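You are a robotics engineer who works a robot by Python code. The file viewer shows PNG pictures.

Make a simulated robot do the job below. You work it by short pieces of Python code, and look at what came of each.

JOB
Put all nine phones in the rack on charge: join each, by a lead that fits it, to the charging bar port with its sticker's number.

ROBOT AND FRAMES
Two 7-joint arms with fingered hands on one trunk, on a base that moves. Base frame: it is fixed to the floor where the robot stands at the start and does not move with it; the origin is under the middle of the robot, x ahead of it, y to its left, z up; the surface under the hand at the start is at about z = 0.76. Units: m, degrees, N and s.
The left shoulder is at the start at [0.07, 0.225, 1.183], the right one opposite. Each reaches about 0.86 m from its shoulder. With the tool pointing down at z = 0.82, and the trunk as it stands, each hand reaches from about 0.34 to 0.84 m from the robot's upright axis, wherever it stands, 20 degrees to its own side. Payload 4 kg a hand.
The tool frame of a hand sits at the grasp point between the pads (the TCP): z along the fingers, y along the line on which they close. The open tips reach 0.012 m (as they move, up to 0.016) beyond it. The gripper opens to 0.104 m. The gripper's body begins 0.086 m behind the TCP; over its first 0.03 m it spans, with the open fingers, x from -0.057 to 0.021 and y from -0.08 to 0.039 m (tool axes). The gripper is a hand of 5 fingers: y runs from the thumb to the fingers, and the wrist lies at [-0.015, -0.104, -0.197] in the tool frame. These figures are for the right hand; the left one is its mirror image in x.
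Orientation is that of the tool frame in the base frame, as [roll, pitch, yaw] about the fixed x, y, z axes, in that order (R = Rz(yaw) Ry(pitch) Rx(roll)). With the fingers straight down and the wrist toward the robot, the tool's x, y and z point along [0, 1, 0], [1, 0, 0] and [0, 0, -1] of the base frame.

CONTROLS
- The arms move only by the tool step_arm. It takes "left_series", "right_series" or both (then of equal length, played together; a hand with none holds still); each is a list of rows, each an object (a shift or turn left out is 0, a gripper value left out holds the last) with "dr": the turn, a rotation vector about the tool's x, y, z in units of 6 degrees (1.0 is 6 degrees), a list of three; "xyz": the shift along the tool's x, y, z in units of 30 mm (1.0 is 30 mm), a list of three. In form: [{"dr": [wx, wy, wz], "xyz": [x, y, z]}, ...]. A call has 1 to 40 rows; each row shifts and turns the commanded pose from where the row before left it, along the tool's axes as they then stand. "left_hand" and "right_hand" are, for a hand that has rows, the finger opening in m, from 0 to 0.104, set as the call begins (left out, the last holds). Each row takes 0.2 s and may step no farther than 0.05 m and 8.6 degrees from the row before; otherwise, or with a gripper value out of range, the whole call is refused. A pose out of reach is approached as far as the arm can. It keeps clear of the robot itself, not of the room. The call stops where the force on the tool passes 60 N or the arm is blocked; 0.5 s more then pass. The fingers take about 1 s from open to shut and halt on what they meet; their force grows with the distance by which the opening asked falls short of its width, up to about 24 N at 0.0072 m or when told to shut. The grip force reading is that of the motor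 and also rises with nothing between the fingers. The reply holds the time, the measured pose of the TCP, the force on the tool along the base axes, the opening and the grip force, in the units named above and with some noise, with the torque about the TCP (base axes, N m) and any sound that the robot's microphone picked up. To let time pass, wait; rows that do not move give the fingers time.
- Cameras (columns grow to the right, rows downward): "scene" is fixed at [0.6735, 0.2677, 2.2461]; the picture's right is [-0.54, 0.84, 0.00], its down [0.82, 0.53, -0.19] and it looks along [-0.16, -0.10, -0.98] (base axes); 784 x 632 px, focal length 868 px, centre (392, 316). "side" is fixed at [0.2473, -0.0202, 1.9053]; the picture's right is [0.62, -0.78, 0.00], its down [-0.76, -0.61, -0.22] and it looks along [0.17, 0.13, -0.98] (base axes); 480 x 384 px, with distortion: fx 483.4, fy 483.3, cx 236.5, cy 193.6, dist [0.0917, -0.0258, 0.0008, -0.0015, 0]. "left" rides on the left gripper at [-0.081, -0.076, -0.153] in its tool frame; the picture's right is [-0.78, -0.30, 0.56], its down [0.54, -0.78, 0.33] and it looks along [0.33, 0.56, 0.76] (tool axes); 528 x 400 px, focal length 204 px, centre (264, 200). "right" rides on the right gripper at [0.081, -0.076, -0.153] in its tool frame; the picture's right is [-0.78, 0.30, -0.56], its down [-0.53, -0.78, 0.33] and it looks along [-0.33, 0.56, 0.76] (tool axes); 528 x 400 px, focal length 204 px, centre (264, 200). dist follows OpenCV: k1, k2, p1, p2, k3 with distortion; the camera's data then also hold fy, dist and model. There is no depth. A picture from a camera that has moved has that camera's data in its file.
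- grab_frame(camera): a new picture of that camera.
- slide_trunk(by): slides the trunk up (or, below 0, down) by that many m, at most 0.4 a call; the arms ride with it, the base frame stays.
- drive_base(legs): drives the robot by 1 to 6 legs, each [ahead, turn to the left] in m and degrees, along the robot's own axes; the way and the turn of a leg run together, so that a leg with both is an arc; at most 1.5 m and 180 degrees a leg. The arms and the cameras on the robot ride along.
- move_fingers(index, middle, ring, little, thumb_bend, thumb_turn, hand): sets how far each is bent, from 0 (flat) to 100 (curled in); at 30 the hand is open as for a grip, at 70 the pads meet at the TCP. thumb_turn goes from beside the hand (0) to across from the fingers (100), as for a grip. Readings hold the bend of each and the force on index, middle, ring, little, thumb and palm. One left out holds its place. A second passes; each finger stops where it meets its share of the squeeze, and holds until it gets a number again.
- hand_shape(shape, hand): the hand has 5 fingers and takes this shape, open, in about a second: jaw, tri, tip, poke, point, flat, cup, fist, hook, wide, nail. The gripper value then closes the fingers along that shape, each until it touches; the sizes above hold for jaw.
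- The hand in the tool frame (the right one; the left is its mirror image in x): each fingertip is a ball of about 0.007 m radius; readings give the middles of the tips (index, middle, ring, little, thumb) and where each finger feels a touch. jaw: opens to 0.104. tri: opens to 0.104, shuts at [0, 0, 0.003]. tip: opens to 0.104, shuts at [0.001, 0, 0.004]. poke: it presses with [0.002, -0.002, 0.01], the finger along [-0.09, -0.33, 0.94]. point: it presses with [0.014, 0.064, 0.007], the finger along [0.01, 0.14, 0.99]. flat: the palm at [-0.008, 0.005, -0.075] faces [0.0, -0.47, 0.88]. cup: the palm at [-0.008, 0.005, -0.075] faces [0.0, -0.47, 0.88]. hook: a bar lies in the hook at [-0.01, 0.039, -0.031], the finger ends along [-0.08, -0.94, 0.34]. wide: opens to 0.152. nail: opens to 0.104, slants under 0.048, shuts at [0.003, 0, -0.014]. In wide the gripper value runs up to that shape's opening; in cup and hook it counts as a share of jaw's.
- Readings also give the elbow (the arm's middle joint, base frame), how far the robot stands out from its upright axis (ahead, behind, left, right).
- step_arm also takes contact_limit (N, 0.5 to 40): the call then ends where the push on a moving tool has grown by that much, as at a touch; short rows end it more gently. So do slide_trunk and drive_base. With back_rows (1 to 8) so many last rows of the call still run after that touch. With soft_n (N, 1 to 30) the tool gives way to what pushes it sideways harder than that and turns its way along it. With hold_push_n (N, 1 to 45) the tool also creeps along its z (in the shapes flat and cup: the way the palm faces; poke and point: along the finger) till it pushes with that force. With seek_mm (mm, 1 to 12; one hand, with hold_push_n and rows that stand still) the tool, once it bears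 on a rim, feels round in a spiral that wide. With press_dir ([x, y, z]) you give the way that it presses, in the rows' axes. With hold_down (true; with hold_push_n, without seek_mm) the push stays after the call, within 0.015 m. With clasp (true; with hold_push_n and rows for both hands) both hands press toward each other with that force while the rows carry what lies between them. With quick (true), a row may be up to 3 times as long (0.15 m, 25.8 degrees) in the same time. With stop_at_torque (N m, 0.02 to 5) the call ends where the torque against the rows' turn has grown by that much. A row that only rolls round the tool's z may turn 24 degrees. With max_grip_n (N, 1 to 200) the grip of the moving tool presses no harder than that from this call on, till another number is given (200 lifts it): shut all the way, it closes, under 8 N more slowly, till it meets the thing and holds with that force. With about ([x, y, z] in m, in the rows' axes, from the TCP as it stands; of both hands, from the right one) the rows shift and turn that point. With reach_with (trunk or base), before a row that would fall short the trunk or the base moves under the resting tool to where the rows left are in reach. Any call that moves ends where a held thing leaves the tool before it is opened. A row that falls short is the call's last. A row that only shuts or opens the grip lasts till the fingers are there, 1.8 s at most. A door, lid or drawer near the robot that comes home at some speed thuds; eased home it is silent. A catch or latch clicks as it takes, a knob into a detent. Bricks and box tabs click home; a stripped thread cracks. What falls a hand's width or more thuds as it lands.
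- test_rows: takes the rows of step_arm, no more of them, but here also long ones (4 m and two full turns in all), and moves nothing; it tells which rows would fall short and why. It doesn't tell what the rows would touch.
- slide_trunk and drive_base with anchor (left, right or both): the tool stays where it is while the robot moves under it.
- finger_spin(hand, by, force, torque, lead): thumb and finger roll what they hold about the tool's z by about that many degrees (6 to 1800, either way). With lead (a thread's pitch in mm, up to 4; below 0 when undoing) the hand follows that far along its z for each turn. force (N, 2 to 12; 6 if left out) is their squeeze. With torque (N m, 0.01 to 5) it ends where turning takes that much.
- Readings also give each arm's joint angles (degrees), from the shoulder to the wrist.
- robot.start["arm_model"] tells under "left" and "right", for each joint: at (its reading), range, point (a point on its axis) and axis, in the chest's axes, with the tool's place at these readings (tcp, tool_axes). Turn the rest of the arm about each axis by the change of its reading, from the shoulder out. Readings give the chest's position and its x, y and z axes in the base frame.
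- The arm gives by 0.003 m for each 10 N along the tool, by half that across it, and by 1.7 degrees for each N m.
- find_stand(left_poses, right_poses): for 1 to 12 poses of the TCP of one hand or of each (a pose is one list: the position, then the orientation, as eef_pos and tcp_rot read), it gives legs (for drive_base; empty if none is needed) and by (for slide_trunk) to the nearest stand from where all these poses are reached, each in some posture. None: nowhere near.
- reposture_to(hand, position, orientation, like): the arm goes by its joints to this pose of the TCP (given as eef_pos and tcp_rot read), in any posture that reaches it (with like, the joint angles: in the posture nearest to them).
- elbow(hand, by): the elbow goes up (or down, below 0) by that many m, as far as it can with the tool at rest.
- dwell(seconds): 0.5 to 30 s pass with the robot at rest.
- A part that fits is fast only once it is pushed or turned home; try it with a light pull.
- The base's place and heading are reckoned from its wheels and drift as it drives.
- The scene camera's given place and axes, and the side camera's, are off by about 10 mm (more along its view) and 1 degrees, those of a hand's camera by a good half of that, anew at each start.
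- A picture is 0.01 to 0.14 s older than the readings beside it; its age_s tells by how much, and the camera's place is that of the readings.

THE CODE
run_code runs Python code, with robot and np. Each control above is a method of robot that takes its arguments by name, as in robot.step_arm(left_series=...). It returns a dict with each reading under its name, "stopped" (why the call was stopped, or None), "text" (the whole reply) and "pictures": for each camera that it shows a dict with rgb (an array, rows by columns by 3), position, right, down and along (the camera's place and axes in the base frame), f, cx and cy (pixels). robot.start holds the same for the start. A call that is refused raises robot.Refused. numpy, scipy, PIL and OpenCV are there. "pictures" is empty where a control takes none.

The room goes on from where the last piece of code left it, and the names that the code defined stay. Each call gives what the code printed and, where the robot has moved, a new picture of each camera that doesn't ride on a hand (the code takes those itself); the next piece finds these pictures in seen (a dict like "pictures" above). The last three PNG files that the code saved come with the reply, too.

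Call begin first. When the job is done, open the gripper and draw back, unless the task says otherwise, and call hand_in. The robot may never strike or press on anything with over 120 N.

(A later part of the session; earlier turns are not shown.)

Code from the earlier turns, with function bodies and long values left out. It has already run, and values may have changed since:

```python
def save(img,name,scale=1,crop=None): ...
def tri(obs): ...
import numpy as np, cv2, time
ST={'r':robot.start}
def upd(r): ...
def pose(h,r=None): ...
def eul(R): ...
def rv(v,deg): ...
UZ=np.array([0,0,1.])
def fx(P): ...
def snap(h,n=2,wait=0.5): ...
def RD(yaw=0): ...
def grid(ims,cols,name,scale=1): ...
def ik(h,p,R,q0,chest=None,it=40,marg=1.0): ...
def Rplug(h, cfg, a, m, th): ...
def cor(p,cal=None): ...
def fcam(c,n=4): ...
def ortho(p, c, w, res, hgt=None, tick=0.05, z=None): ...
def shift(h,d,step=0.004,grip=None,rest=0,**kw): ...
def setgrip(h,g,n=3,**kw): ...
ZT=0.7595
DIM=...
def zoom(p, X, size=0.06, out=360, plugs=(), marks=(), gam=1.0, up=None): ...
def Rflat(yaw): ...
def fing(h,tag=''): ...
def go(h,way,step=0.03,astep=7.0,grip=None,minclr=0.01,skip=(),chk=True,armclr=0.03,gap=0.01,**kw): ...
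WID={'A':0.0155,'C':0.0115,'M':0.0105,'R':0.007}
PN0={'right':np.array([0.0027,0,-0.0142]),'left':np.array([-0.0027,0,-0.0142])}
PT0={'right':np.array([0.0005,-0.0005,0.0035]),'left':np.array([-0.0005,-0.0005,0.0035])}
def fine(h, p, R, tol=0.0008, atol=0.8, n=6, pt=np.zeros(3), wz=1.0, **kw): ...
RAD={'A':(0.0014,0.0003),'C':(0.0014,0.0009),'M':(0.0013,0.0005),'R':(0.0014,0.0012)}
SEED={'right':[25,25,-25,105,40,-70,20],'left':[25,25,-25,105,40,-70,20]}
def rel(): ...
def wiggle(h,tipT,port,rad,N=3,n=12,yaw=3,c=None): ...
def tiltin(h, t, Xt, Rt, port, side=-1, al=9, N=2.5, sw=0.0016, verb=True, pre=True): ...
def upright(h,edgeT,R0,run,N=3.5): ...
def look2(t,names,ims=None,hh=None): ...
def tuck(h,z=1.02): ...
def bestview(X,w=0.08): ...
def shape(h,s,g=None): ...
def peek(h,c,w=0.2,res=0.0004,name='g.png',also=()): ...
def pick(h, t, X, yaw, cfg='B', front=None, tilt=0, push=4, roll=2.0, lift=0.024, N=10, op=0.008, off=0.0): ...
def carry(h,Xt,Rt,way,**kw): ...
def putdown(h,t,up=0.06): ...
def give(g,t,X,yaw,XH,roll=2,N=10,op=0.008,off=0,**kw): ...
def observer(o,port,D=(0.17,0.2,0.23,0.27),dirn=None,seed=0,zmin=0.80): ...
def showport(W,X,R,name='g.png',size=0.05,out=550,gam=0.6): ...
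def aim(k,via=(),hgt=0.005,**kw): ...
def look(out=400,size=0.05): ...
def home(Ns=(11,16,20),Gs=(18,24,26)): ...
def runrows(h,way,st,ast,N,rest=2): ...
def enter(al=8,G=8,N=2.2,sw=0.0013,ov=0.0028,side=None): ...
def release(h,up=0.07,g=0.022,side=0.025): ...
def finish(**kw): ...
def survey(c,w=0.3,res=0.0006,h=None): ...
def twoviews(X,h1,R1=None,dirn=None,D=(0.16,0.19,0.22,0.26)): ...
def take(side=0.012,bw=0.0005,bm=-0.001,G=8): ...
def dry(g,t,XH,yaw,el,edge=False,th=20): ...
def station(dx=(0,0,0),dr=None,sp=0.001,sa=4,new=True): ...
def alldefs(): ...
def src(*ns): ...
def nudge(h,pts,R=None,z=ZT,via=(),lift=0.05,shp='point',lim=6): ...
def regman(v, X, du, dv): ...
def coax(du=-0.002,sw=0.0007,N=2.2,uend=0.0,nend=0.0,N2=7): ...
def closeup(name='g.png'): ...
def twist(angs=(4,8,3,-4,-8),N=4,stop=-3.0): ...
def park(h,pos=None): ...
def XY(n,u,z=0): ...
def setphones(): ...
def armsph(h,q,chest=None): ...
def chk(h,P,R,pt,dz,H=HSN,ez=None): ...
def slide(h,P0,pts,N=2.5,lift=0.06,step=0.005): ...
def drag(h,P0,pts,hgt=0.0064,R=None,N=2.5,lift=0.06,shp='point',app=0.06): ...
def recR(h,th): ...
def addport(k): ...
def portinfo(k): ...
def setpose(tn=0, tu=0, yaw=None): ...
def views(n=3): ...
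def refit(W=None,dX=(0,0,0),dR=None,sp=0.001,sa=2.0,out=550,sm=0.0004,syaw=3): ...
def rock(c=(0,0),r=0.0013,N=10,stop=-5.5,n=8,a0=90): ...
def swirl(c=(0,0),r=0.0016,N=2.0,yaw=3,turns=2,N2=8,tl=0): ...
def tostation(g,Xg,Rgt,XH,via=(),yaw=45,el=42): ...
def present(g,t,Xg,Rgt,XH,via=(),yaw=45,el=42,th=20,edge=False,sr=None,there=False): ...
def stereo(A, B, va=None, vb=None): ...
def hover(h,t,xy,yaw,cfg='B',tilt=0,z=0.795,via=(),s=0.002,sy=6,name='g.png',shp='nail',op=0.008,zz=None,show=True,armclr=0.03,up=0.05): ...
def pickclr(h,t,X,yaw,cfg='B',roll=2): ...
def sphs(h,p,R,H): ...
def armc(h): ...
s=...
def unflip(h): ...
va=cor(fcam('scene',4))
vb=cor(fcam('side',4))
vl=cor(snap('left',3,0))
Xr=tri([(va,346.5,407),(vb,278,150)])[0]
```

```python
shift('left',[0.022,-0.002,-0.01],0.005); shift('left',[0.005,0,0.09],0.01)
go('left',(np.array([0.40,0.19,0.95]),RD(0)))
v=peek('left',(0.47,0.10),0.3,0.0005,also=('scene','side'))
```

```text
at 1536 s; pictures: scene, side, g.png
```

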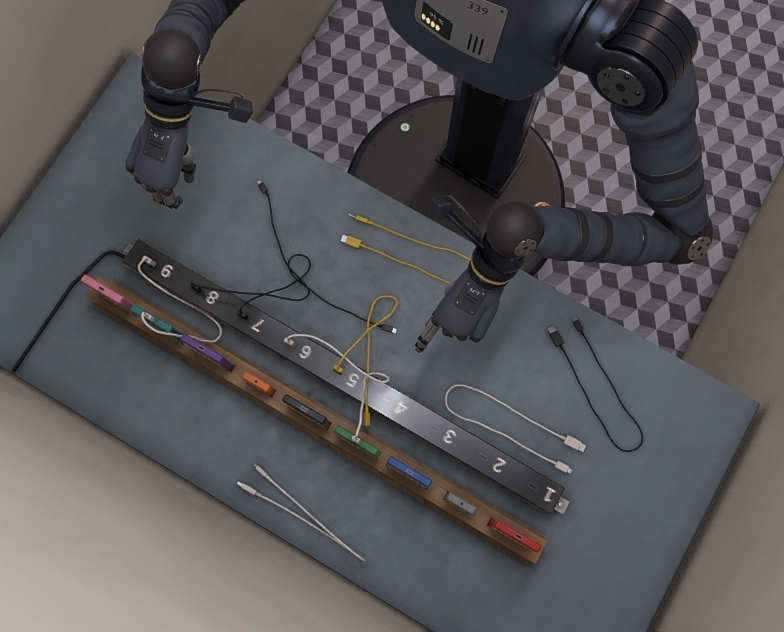

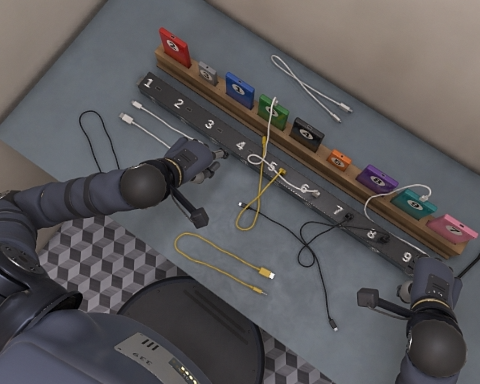

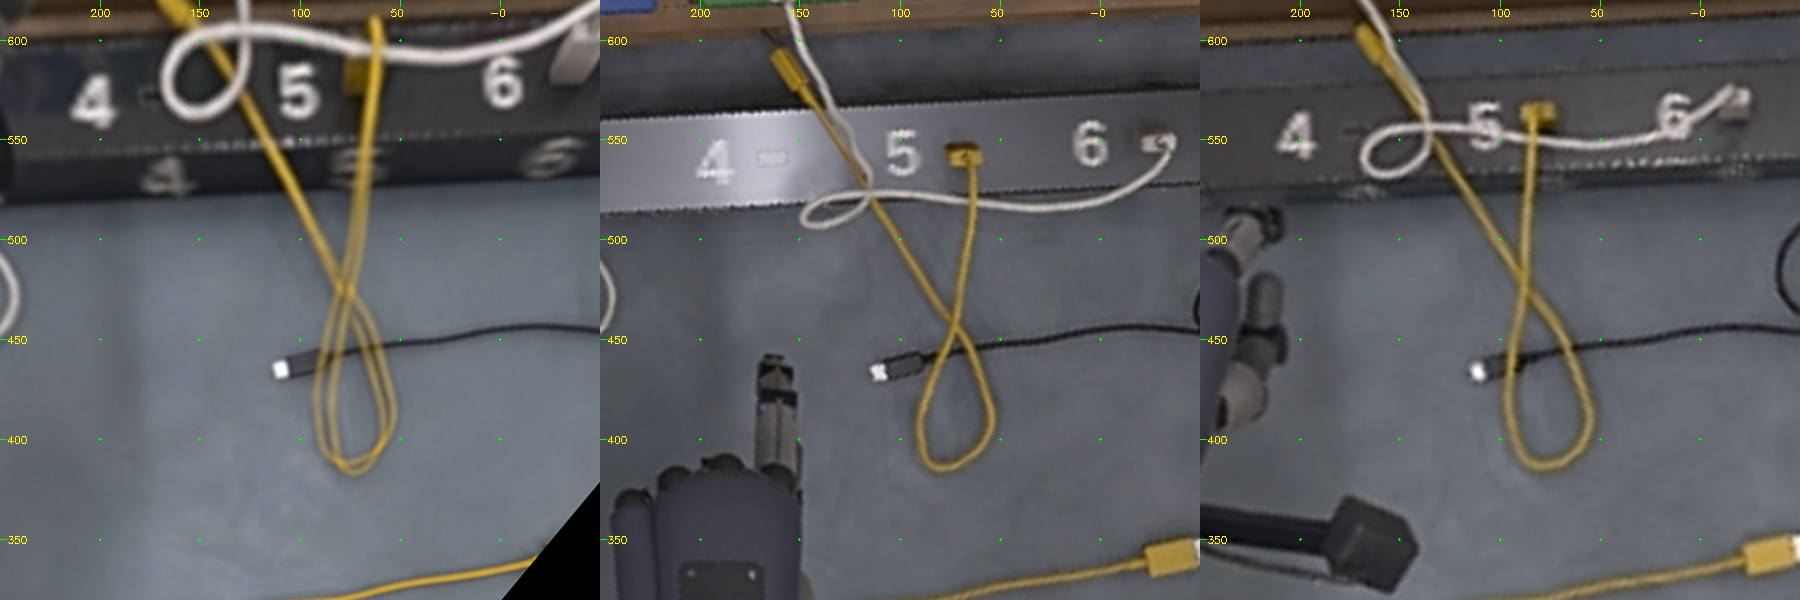

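```python
Rn2=rv([0,1,0],-10)@RD(-15)
nudge('left',[(0.506,0.088),(0.485,0.135),(0.43,0.185),(0.395,0.235)],R=Rn2,z=ZT-0.0015,lift=0.0,lim=4,via=[(np.array([0.42,0.12,0.92]),Rn2)])
print(ST['r']['left_ft_force'])
v=peek('left',(0.47,0.15),0.3,0.0005,also=('scene','side'))
```

```text
down [0.5053 0.0868 0.769 ] False
slid [0.399  0.2368 0.7681]
[2.0, -1.2, -0.2]
at 1553 s; pictures: scene, side, g.png
```

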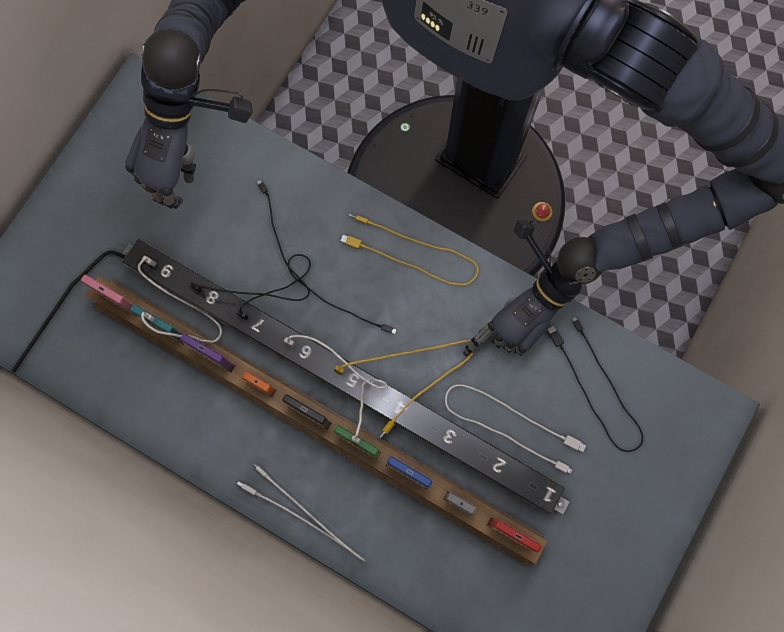

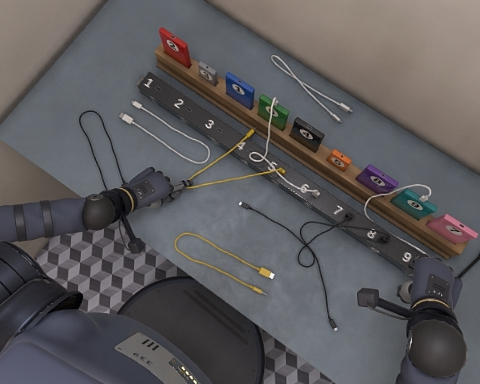

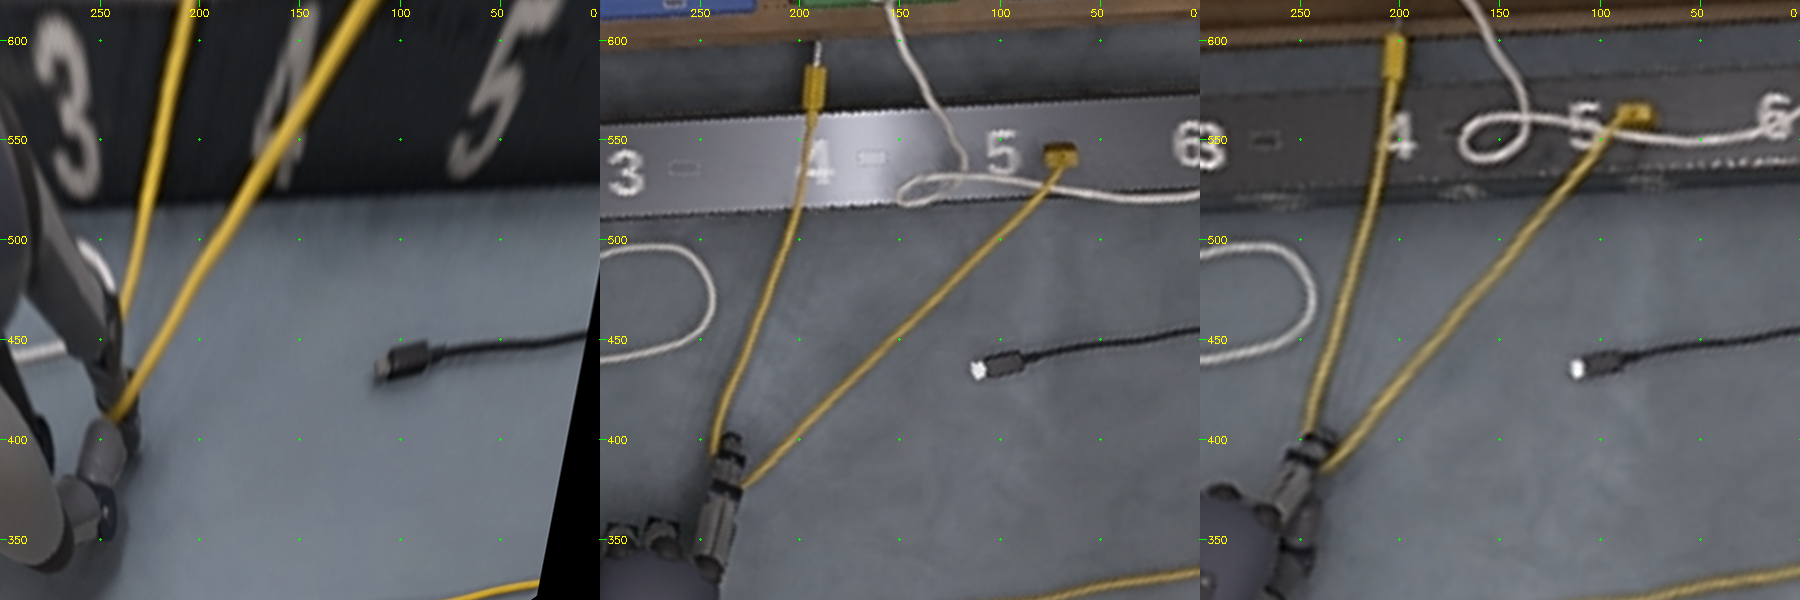

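```python
shift('left',[0.018,-0.010,0.001],0.004); shift('left',[0.004,0,0.08],0.008); print(ST['r']['left_ft_force'])
shape('left','tip',0.02)
Rc=RD(-75); go('left',[(np.array([0.44,0.26,0.93]),RD(-45)),(np.array([0.50,0.23,0.88]),Rc)])
upd(robot.dwell(seconds=1.5)); vl=cor(snap('left',3,0)); va=cor(fcam('scene',3))
c=np.array([0.52,0.20,0.803]); grid([ortho(vl,c,0.2,0.0004),ortho(va,c,0.2,0.0004),zoom(vl,np.array([0.57,0.195,0.805]),0.08,500,gam=0.7)],3,'g.png')
```

```text
[-0.1, 0.3, -0.2]
at 1565 s; pictures: scene, side, g.png
```

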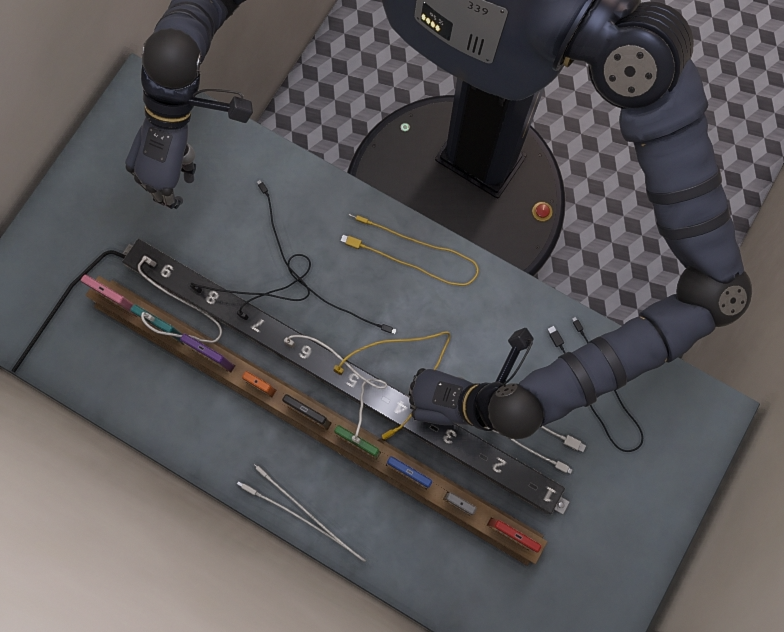

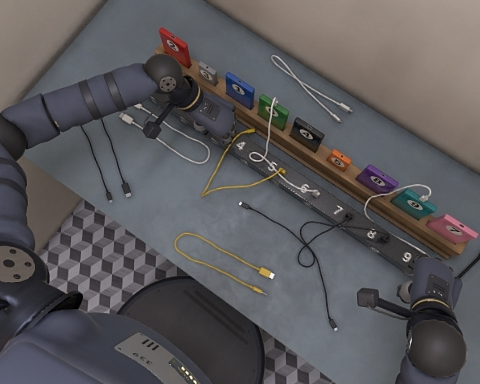

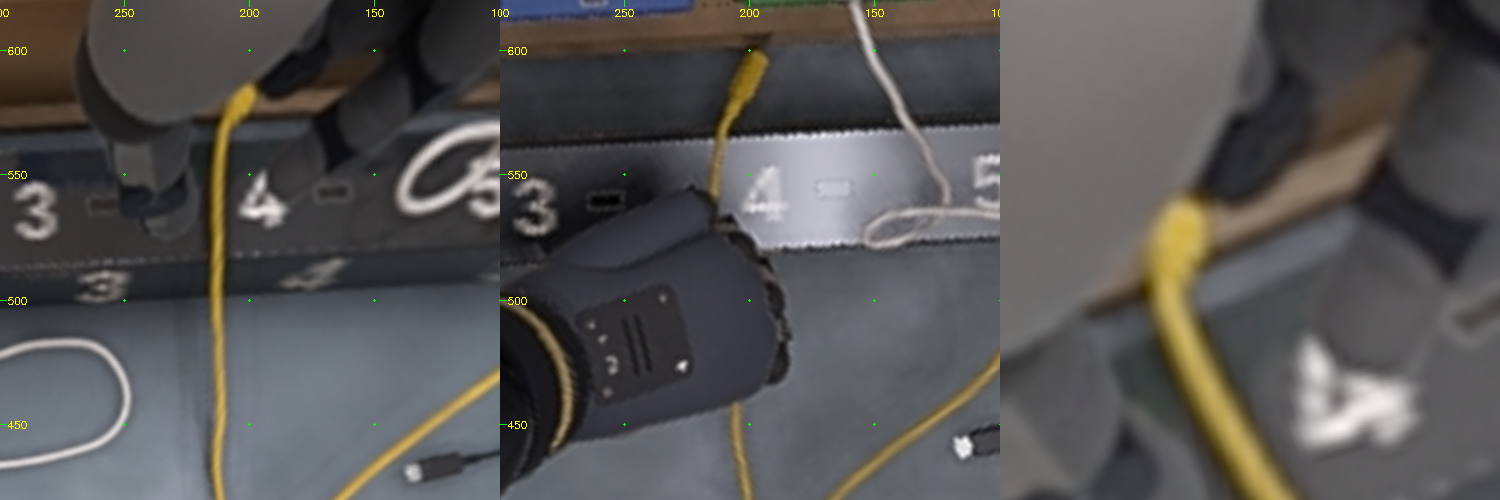

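```python
h='left'; Rc=RD(-88); B=PT0[h]; P=np.array([0.502,0.211,0.7995])
go(h,[(P+UZ*0.05-Rc@B,Rc),(P+UZ*0.004-Rc@B,Rc)],step=0.015,minclr=0.002,grip=0.016); fine(h,P,Rc,0.001,pt=B,n=4)
v0=cor(snap(h,2,0)); r=setgrip(h,0,5,max_grip_n=6); fing(h); v1=cor(snap(h,2,0))
grid([zoom(v_,P,0.06,400,gam=0.7) for v_ in (v0,v1)],2,'g.png')
```

```text
t 1570.4 gap 0.0 ff [0.0, 0.0, 0.0, 0.0, 0.1, 0.0] F [-0.6, 0.7, 0.6] tips [-0.001, 0.0074, 0.0046] [-0.0005, -0.0076, 0.0054] touch None pos [0.502, 0.2109, 0.8031] stop None []
at 1571 s; pictures: scene, side, g.png
```

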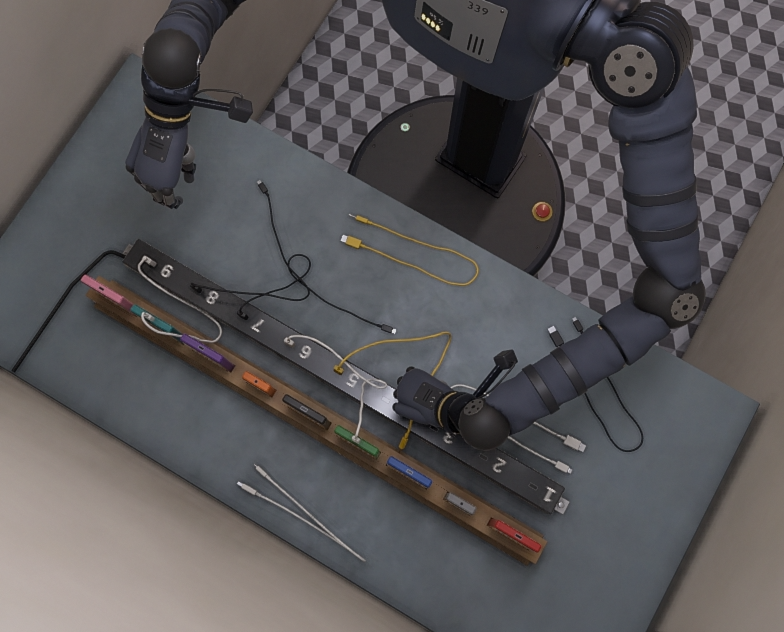

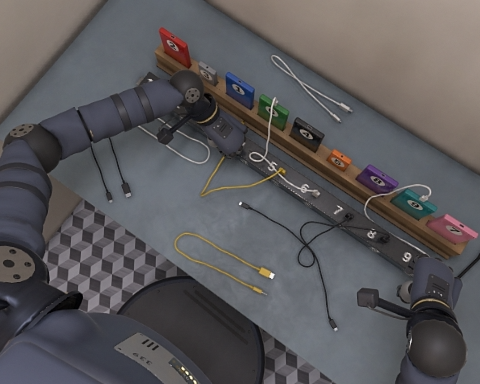

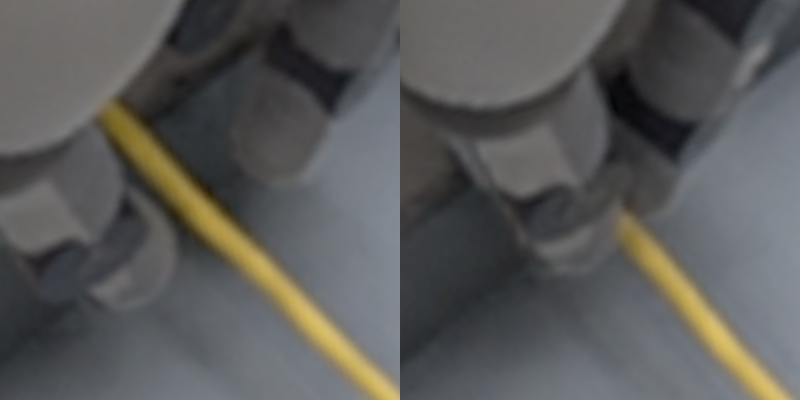

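```python
setgrip(h,0.018,3); P=np.array([0.502,0.2115,0.7905]); fine(h,P,Rc,0.001,pt=B,n=4)
v0=cor(snap(h,2,0)); r=setgrip(h,0,5,max_grip_n=6); fing(h); v1=cor(snap(h,2,0))
grid([zoom(v_,P,0.06,400,gam=0.7) for v_ in (v0,v1)],2,'g.png')
```

```text
t 1576.4 gap 0.0 ff [0.0, 0.1, 0.1, 0.0, 0.0, 0.0] F [-0.5, -0.6, 0.1] tips [-0.0021, 0.002, 0.0026] [0.0007, -0.0075, 0.0039] touch None pos [0.5027, 0.2103, 0.7942] stop None []
at 1576 s; pictures: scene, side, g.png
```

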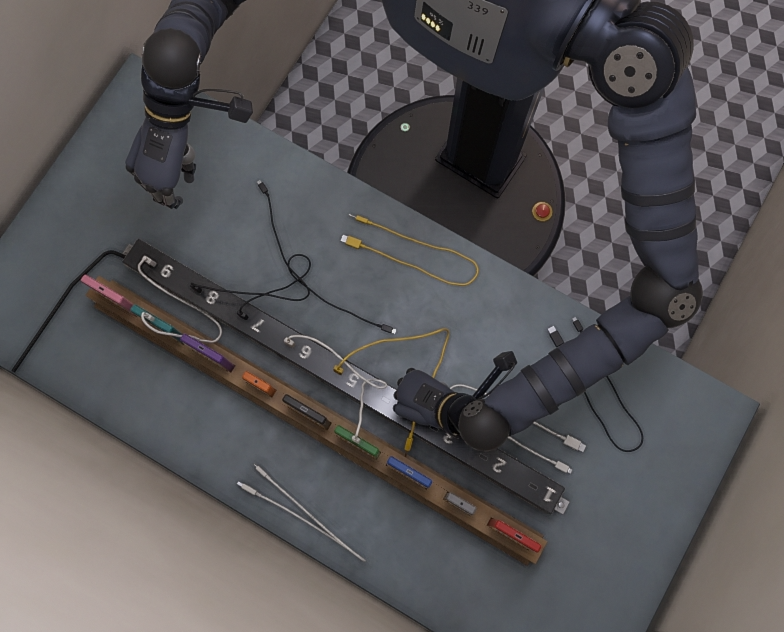

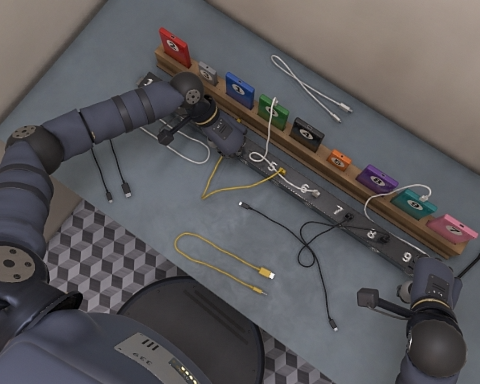

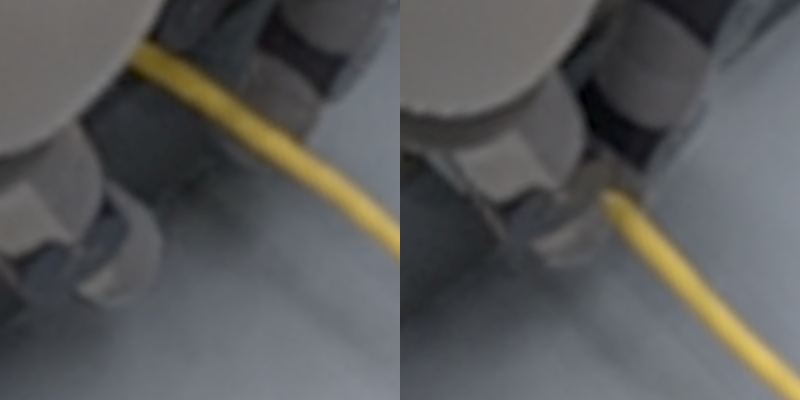

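```python
shift(h,[-0.005,0,0.03],0.006); fing(h); v1=cor(snap(h,2)); P1=pose(h)[0]
grid([zoom(v1,P1,0.1,450,gam=0.7)],1,'g.png')
```

```text
t 1578.1 gap 0.0 ff [0.1, 0.1, 0.0, 0.0, 0.0, 0.0] F [-0.4, -0.8, -0.6] tips [-0.0021, 0.002, 0.0026] [-0.0002, -0.0061, 0.0036] touch None pos [0.4976, 0.2128, 0.8238] stop None []
at 1579 s; pictures: scene, side, g.png
```

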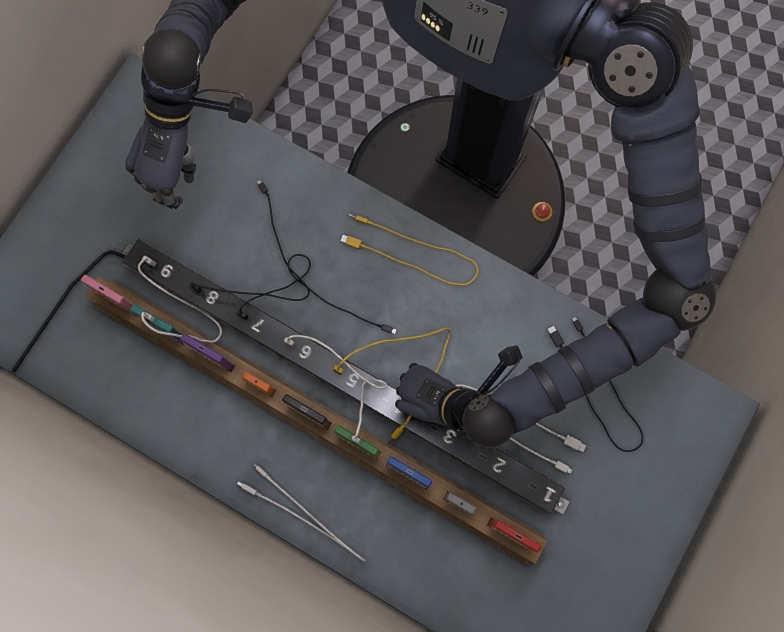

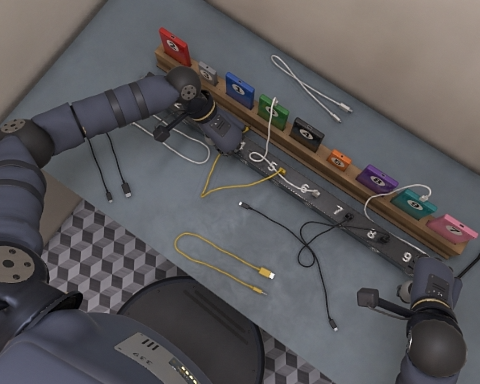

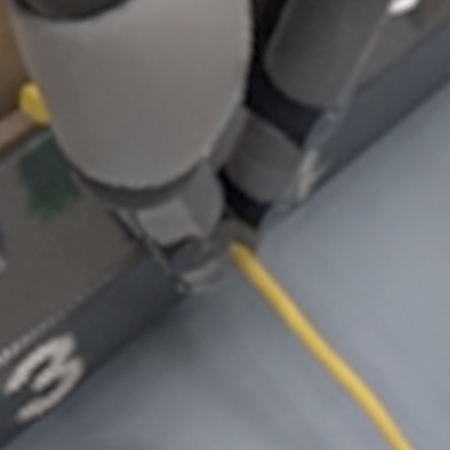

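```python
go(h,[(np.array([0.485,0.21,0.865]),RD(-85)),(np.array([0.42,0.20,0.865]),RD(-55)),(np.array([0.39,0.16,0.85]),RD(-10))],step=0.008,astep=3); fing(h)
upd(robot.dwell(seconds=1)); v1=cor(snap(h,2)); save(cv2.resize(v1['rgb'],None,fx=1.5,fy=1.5),'g.png')
```

```text
t 1585.4 gap 0.0 ff [0.0, 0.0, 0.0, 0.0, 0.0, 0.0] F [-0.4, -0.8, 0.0] tips [-0.0021, 0.002, 0.0026] [-0.0002, -0.0061, 0.0036] touch None pos [0.3908, 0.1597, 0.8513] stop None []
at 1587 s; pictures: scene, side, g.png
```

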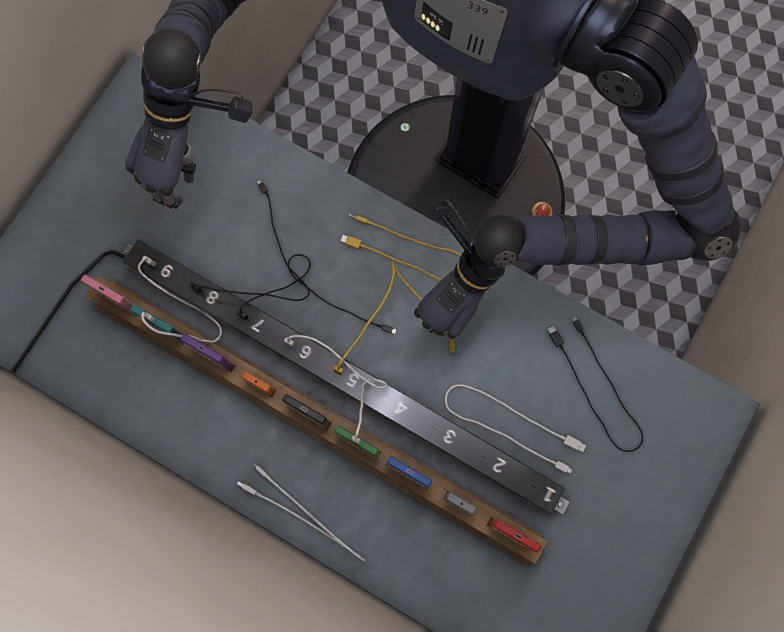

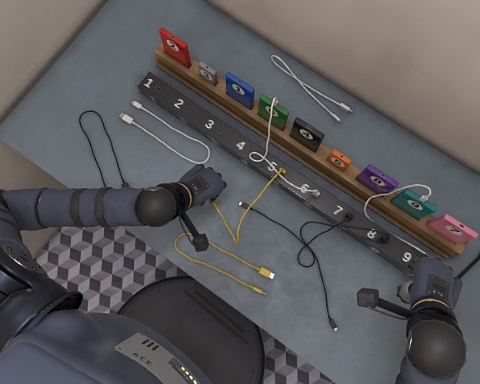

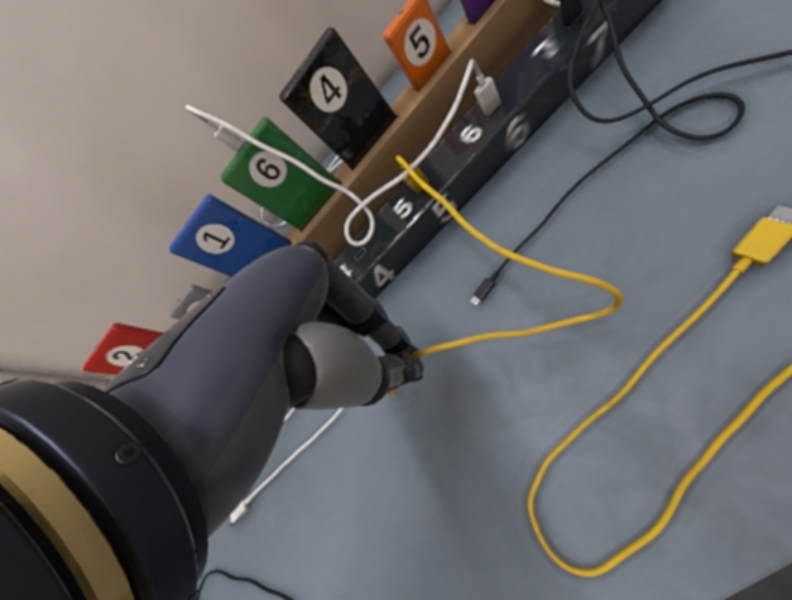

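```python
go(h,[(np.array([0.385,0.145,0.80]),RD(-10)),(np.array([0.38,0.14,0.778]),RD(-10))],step=0.008,skip=('table',),minclr=0.003)
setgrip(h,0.022,4); shift(h,UZ*0.08,0.012)
v=peek('left',(0.42,0.18),0.24,0.0004,also=('scene',))
```

```text
at 1594 s; pictures: scene, side, g.png
```

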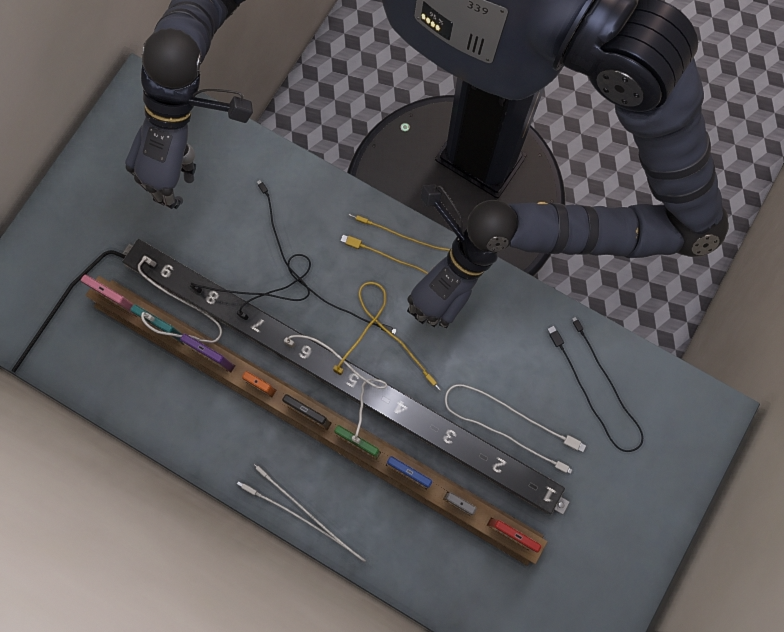

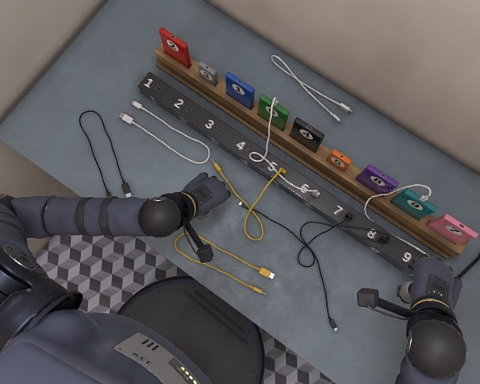

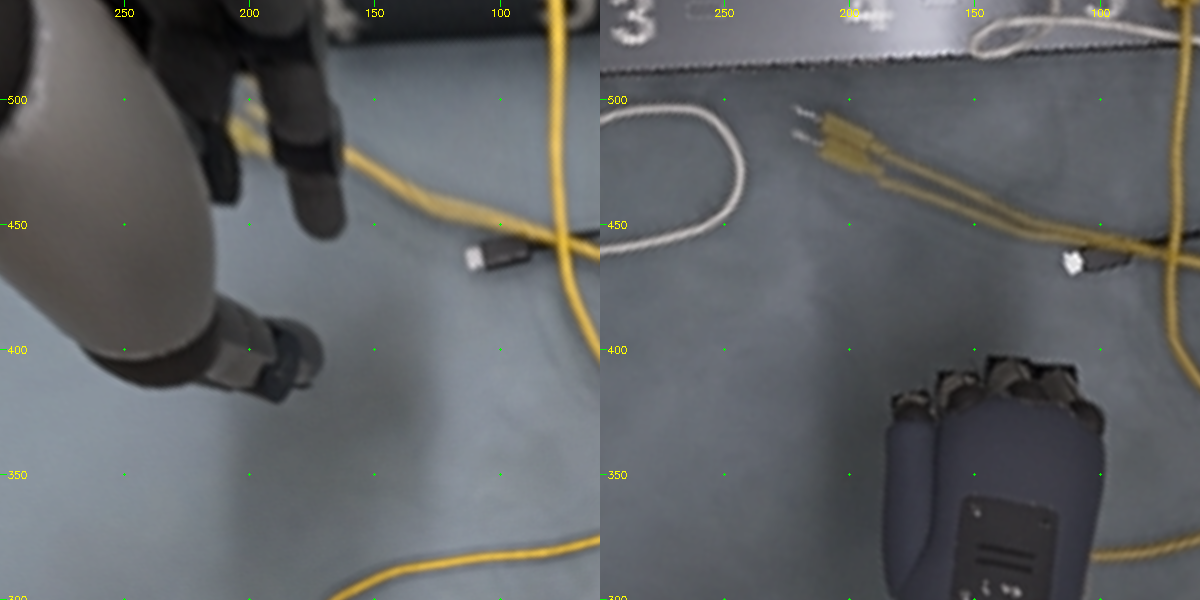

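```python
shape('left','point'); go('left',(np.array([0.41,0.24,0.87]),RD(0))); upd(robot.dwell(seconds=3))
v=peek('left',(0.45,0.16),0.24,0.0004,also=('scene',))
```

```text
at 1606 s; pictures: scene, side, g.png
```

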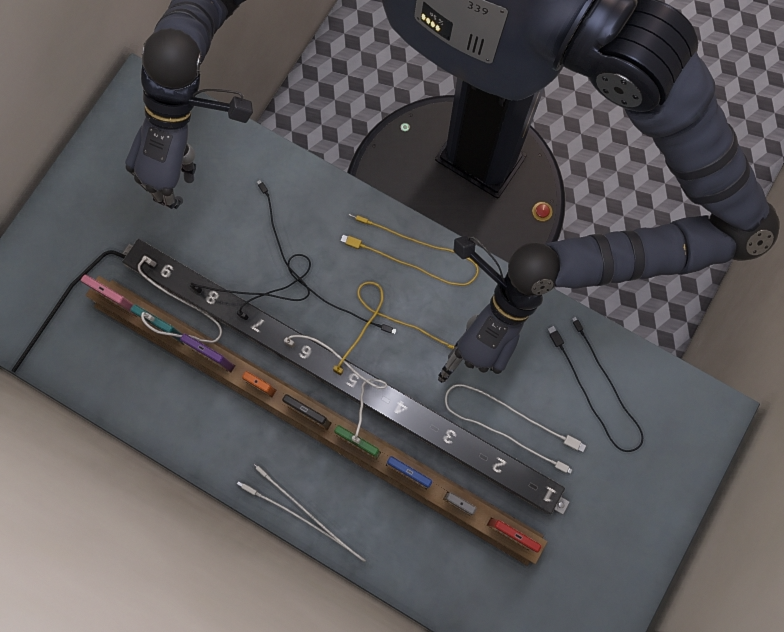

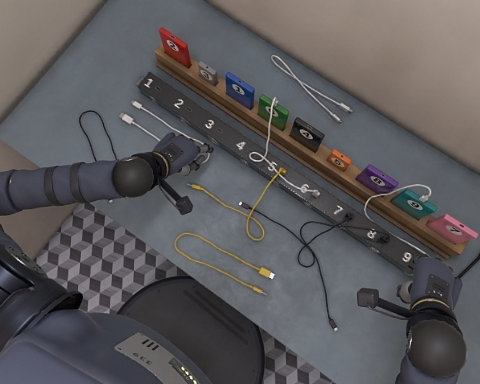

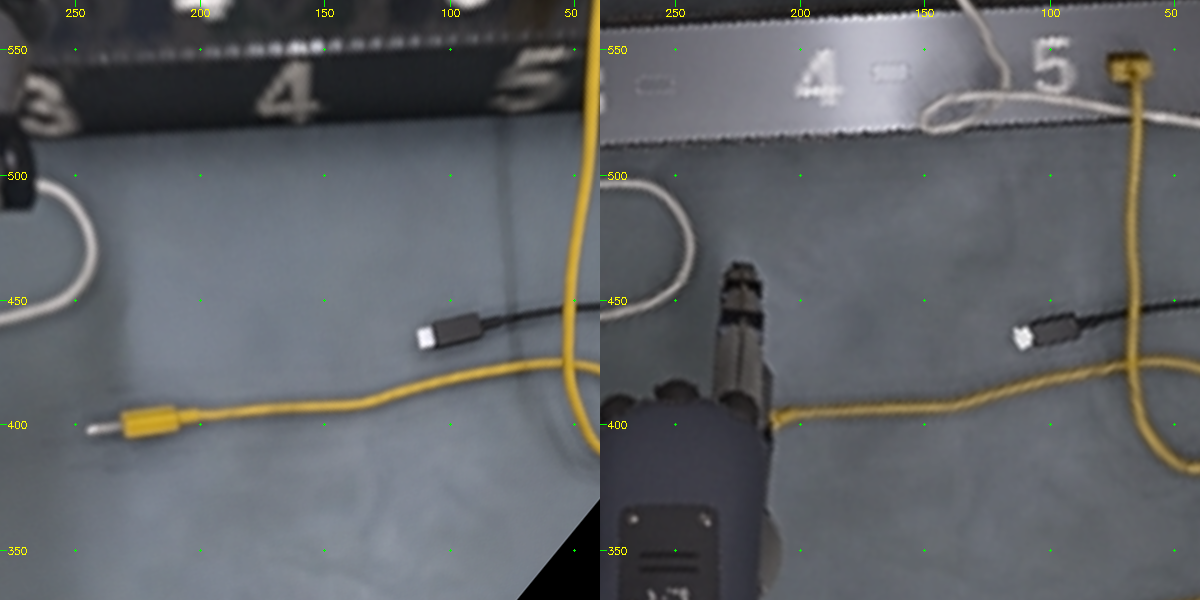

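```python
go('left',(np.array([0.395,0.235,0.85]),RD(3))); upd(robot.dwell(seconds=2))
vs=[cor(snap('left',1,0))]; upd(robot.dwell(seconds=0.7)); vs.append(cor(snap('left',2,0))); vb=cor(fcam('side',3))
c=np.array([0.40,0.22,ZT+0.004]); grid([ortho(v_,c,0.08,0.0002) for v_ in vs+[vb]],3,'g.png'); print(vs[1]['position'])
```

```text
[0.325  0.1525 1.007 ]
at 1614 s; pictures: scene, side, g.png
```

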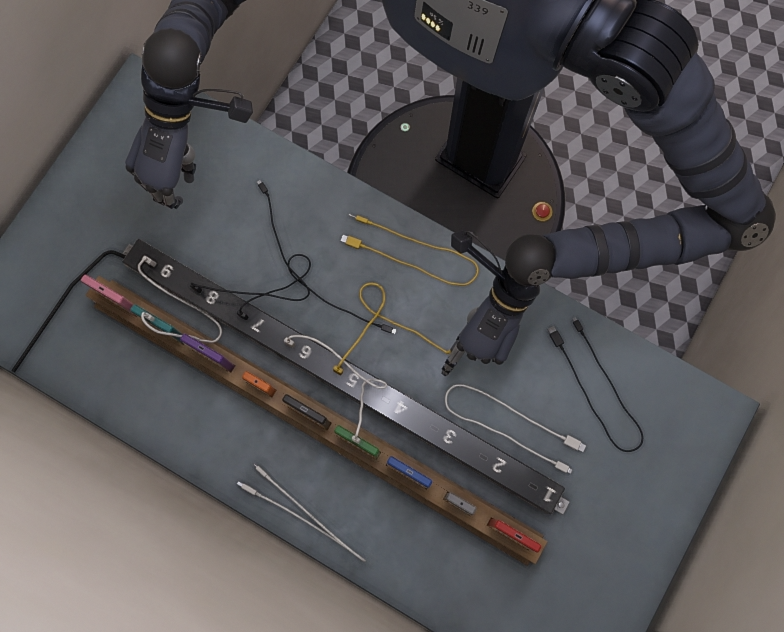

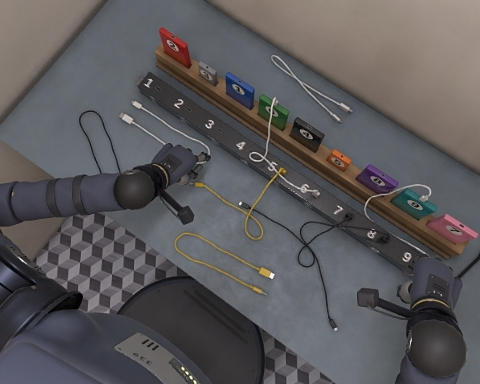

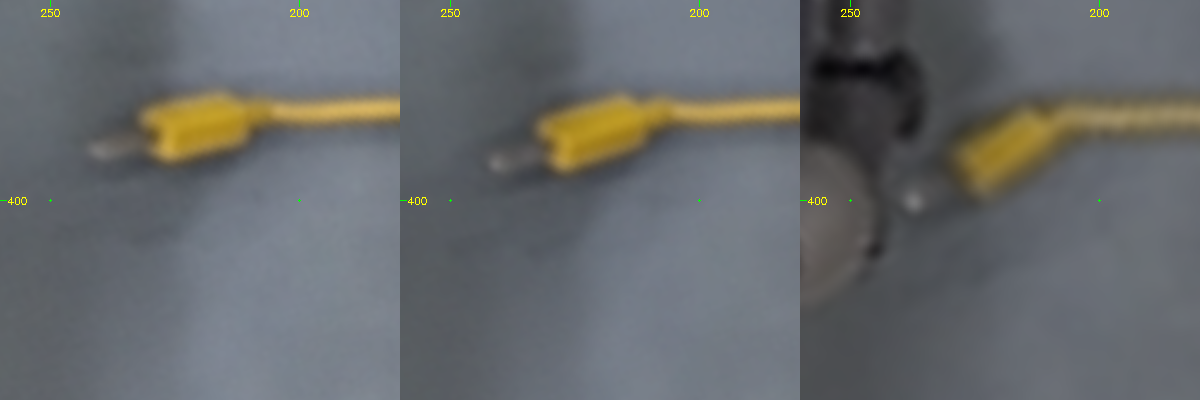

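```python
ims=[]
for i in range(8):
    upd(robot.dwell(seconds=1.5)); ims.append(ortho(cor(snap('left',1,0)),np.array([0.41,0.20,ZT+0.004]),0.14,0.0004))
grid(ims,4,'g.png')
```

```text
at 1632 s; pictures: scene, side, g.png
```

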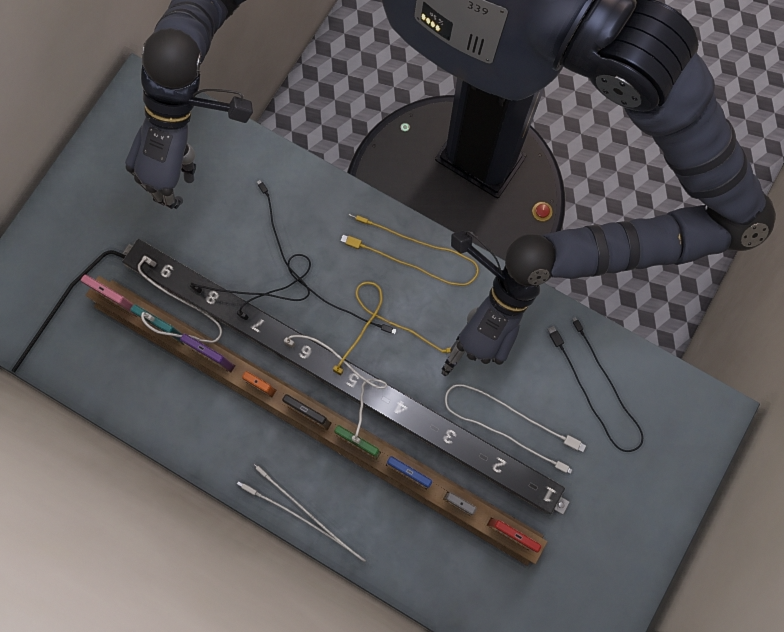

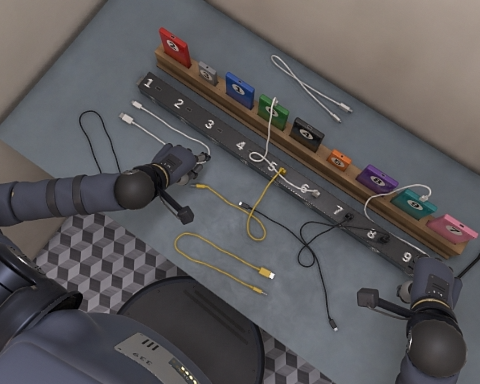

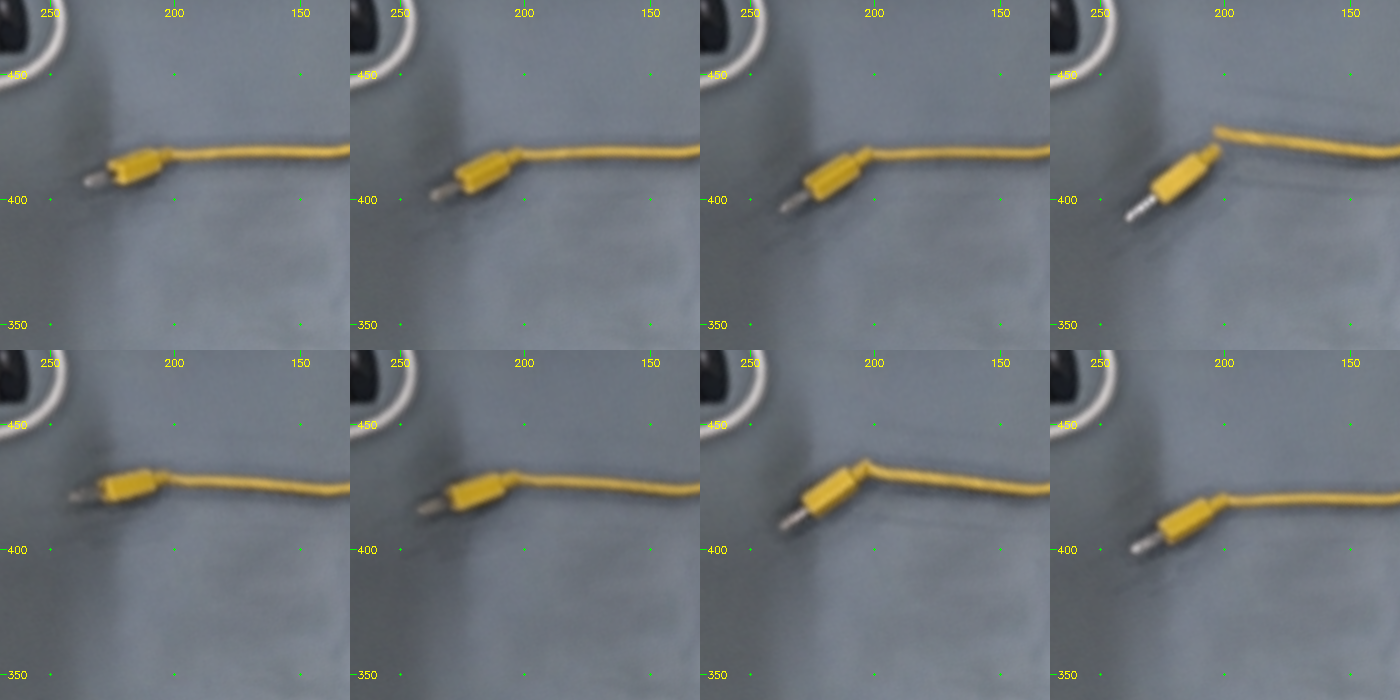

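```python
DIM['R']=((0.020,0.008,0.008),(0.014,0.0035,0.0035)); WID['R']=0.008; print(RAD)
shape('right','tip',0.024)
h='left'; shape(h,'nail'); yw=108; X=np.array([0.415,0.2175,ZT+0.004]); a=Rflat(yw)[:,0]; R=Rplug(h,'B',a,UZ,90)
go(h,[(X+UZ*0.04+a*0.012-R@PN0[h],R)],grip=0.034,skip=('table',))
ims=[]
for i in range(4):
    upd(robot.dwell(seconds=0.7)); ims.append(ortho(cor(snap('left',1,0)),np.array([0.41,0.21,ZT+0.004]),0.1,0.0003))
grid(ims,4,'g.png')
```

```text
{'A': (0.0014, 0.0003), 'C': (0.0014, 0.0009), 'M': (0.0013, 0.0005), 'R': (0.0014, 0.0012)}
at 1643 s; pictures: scene, side, g.png
```

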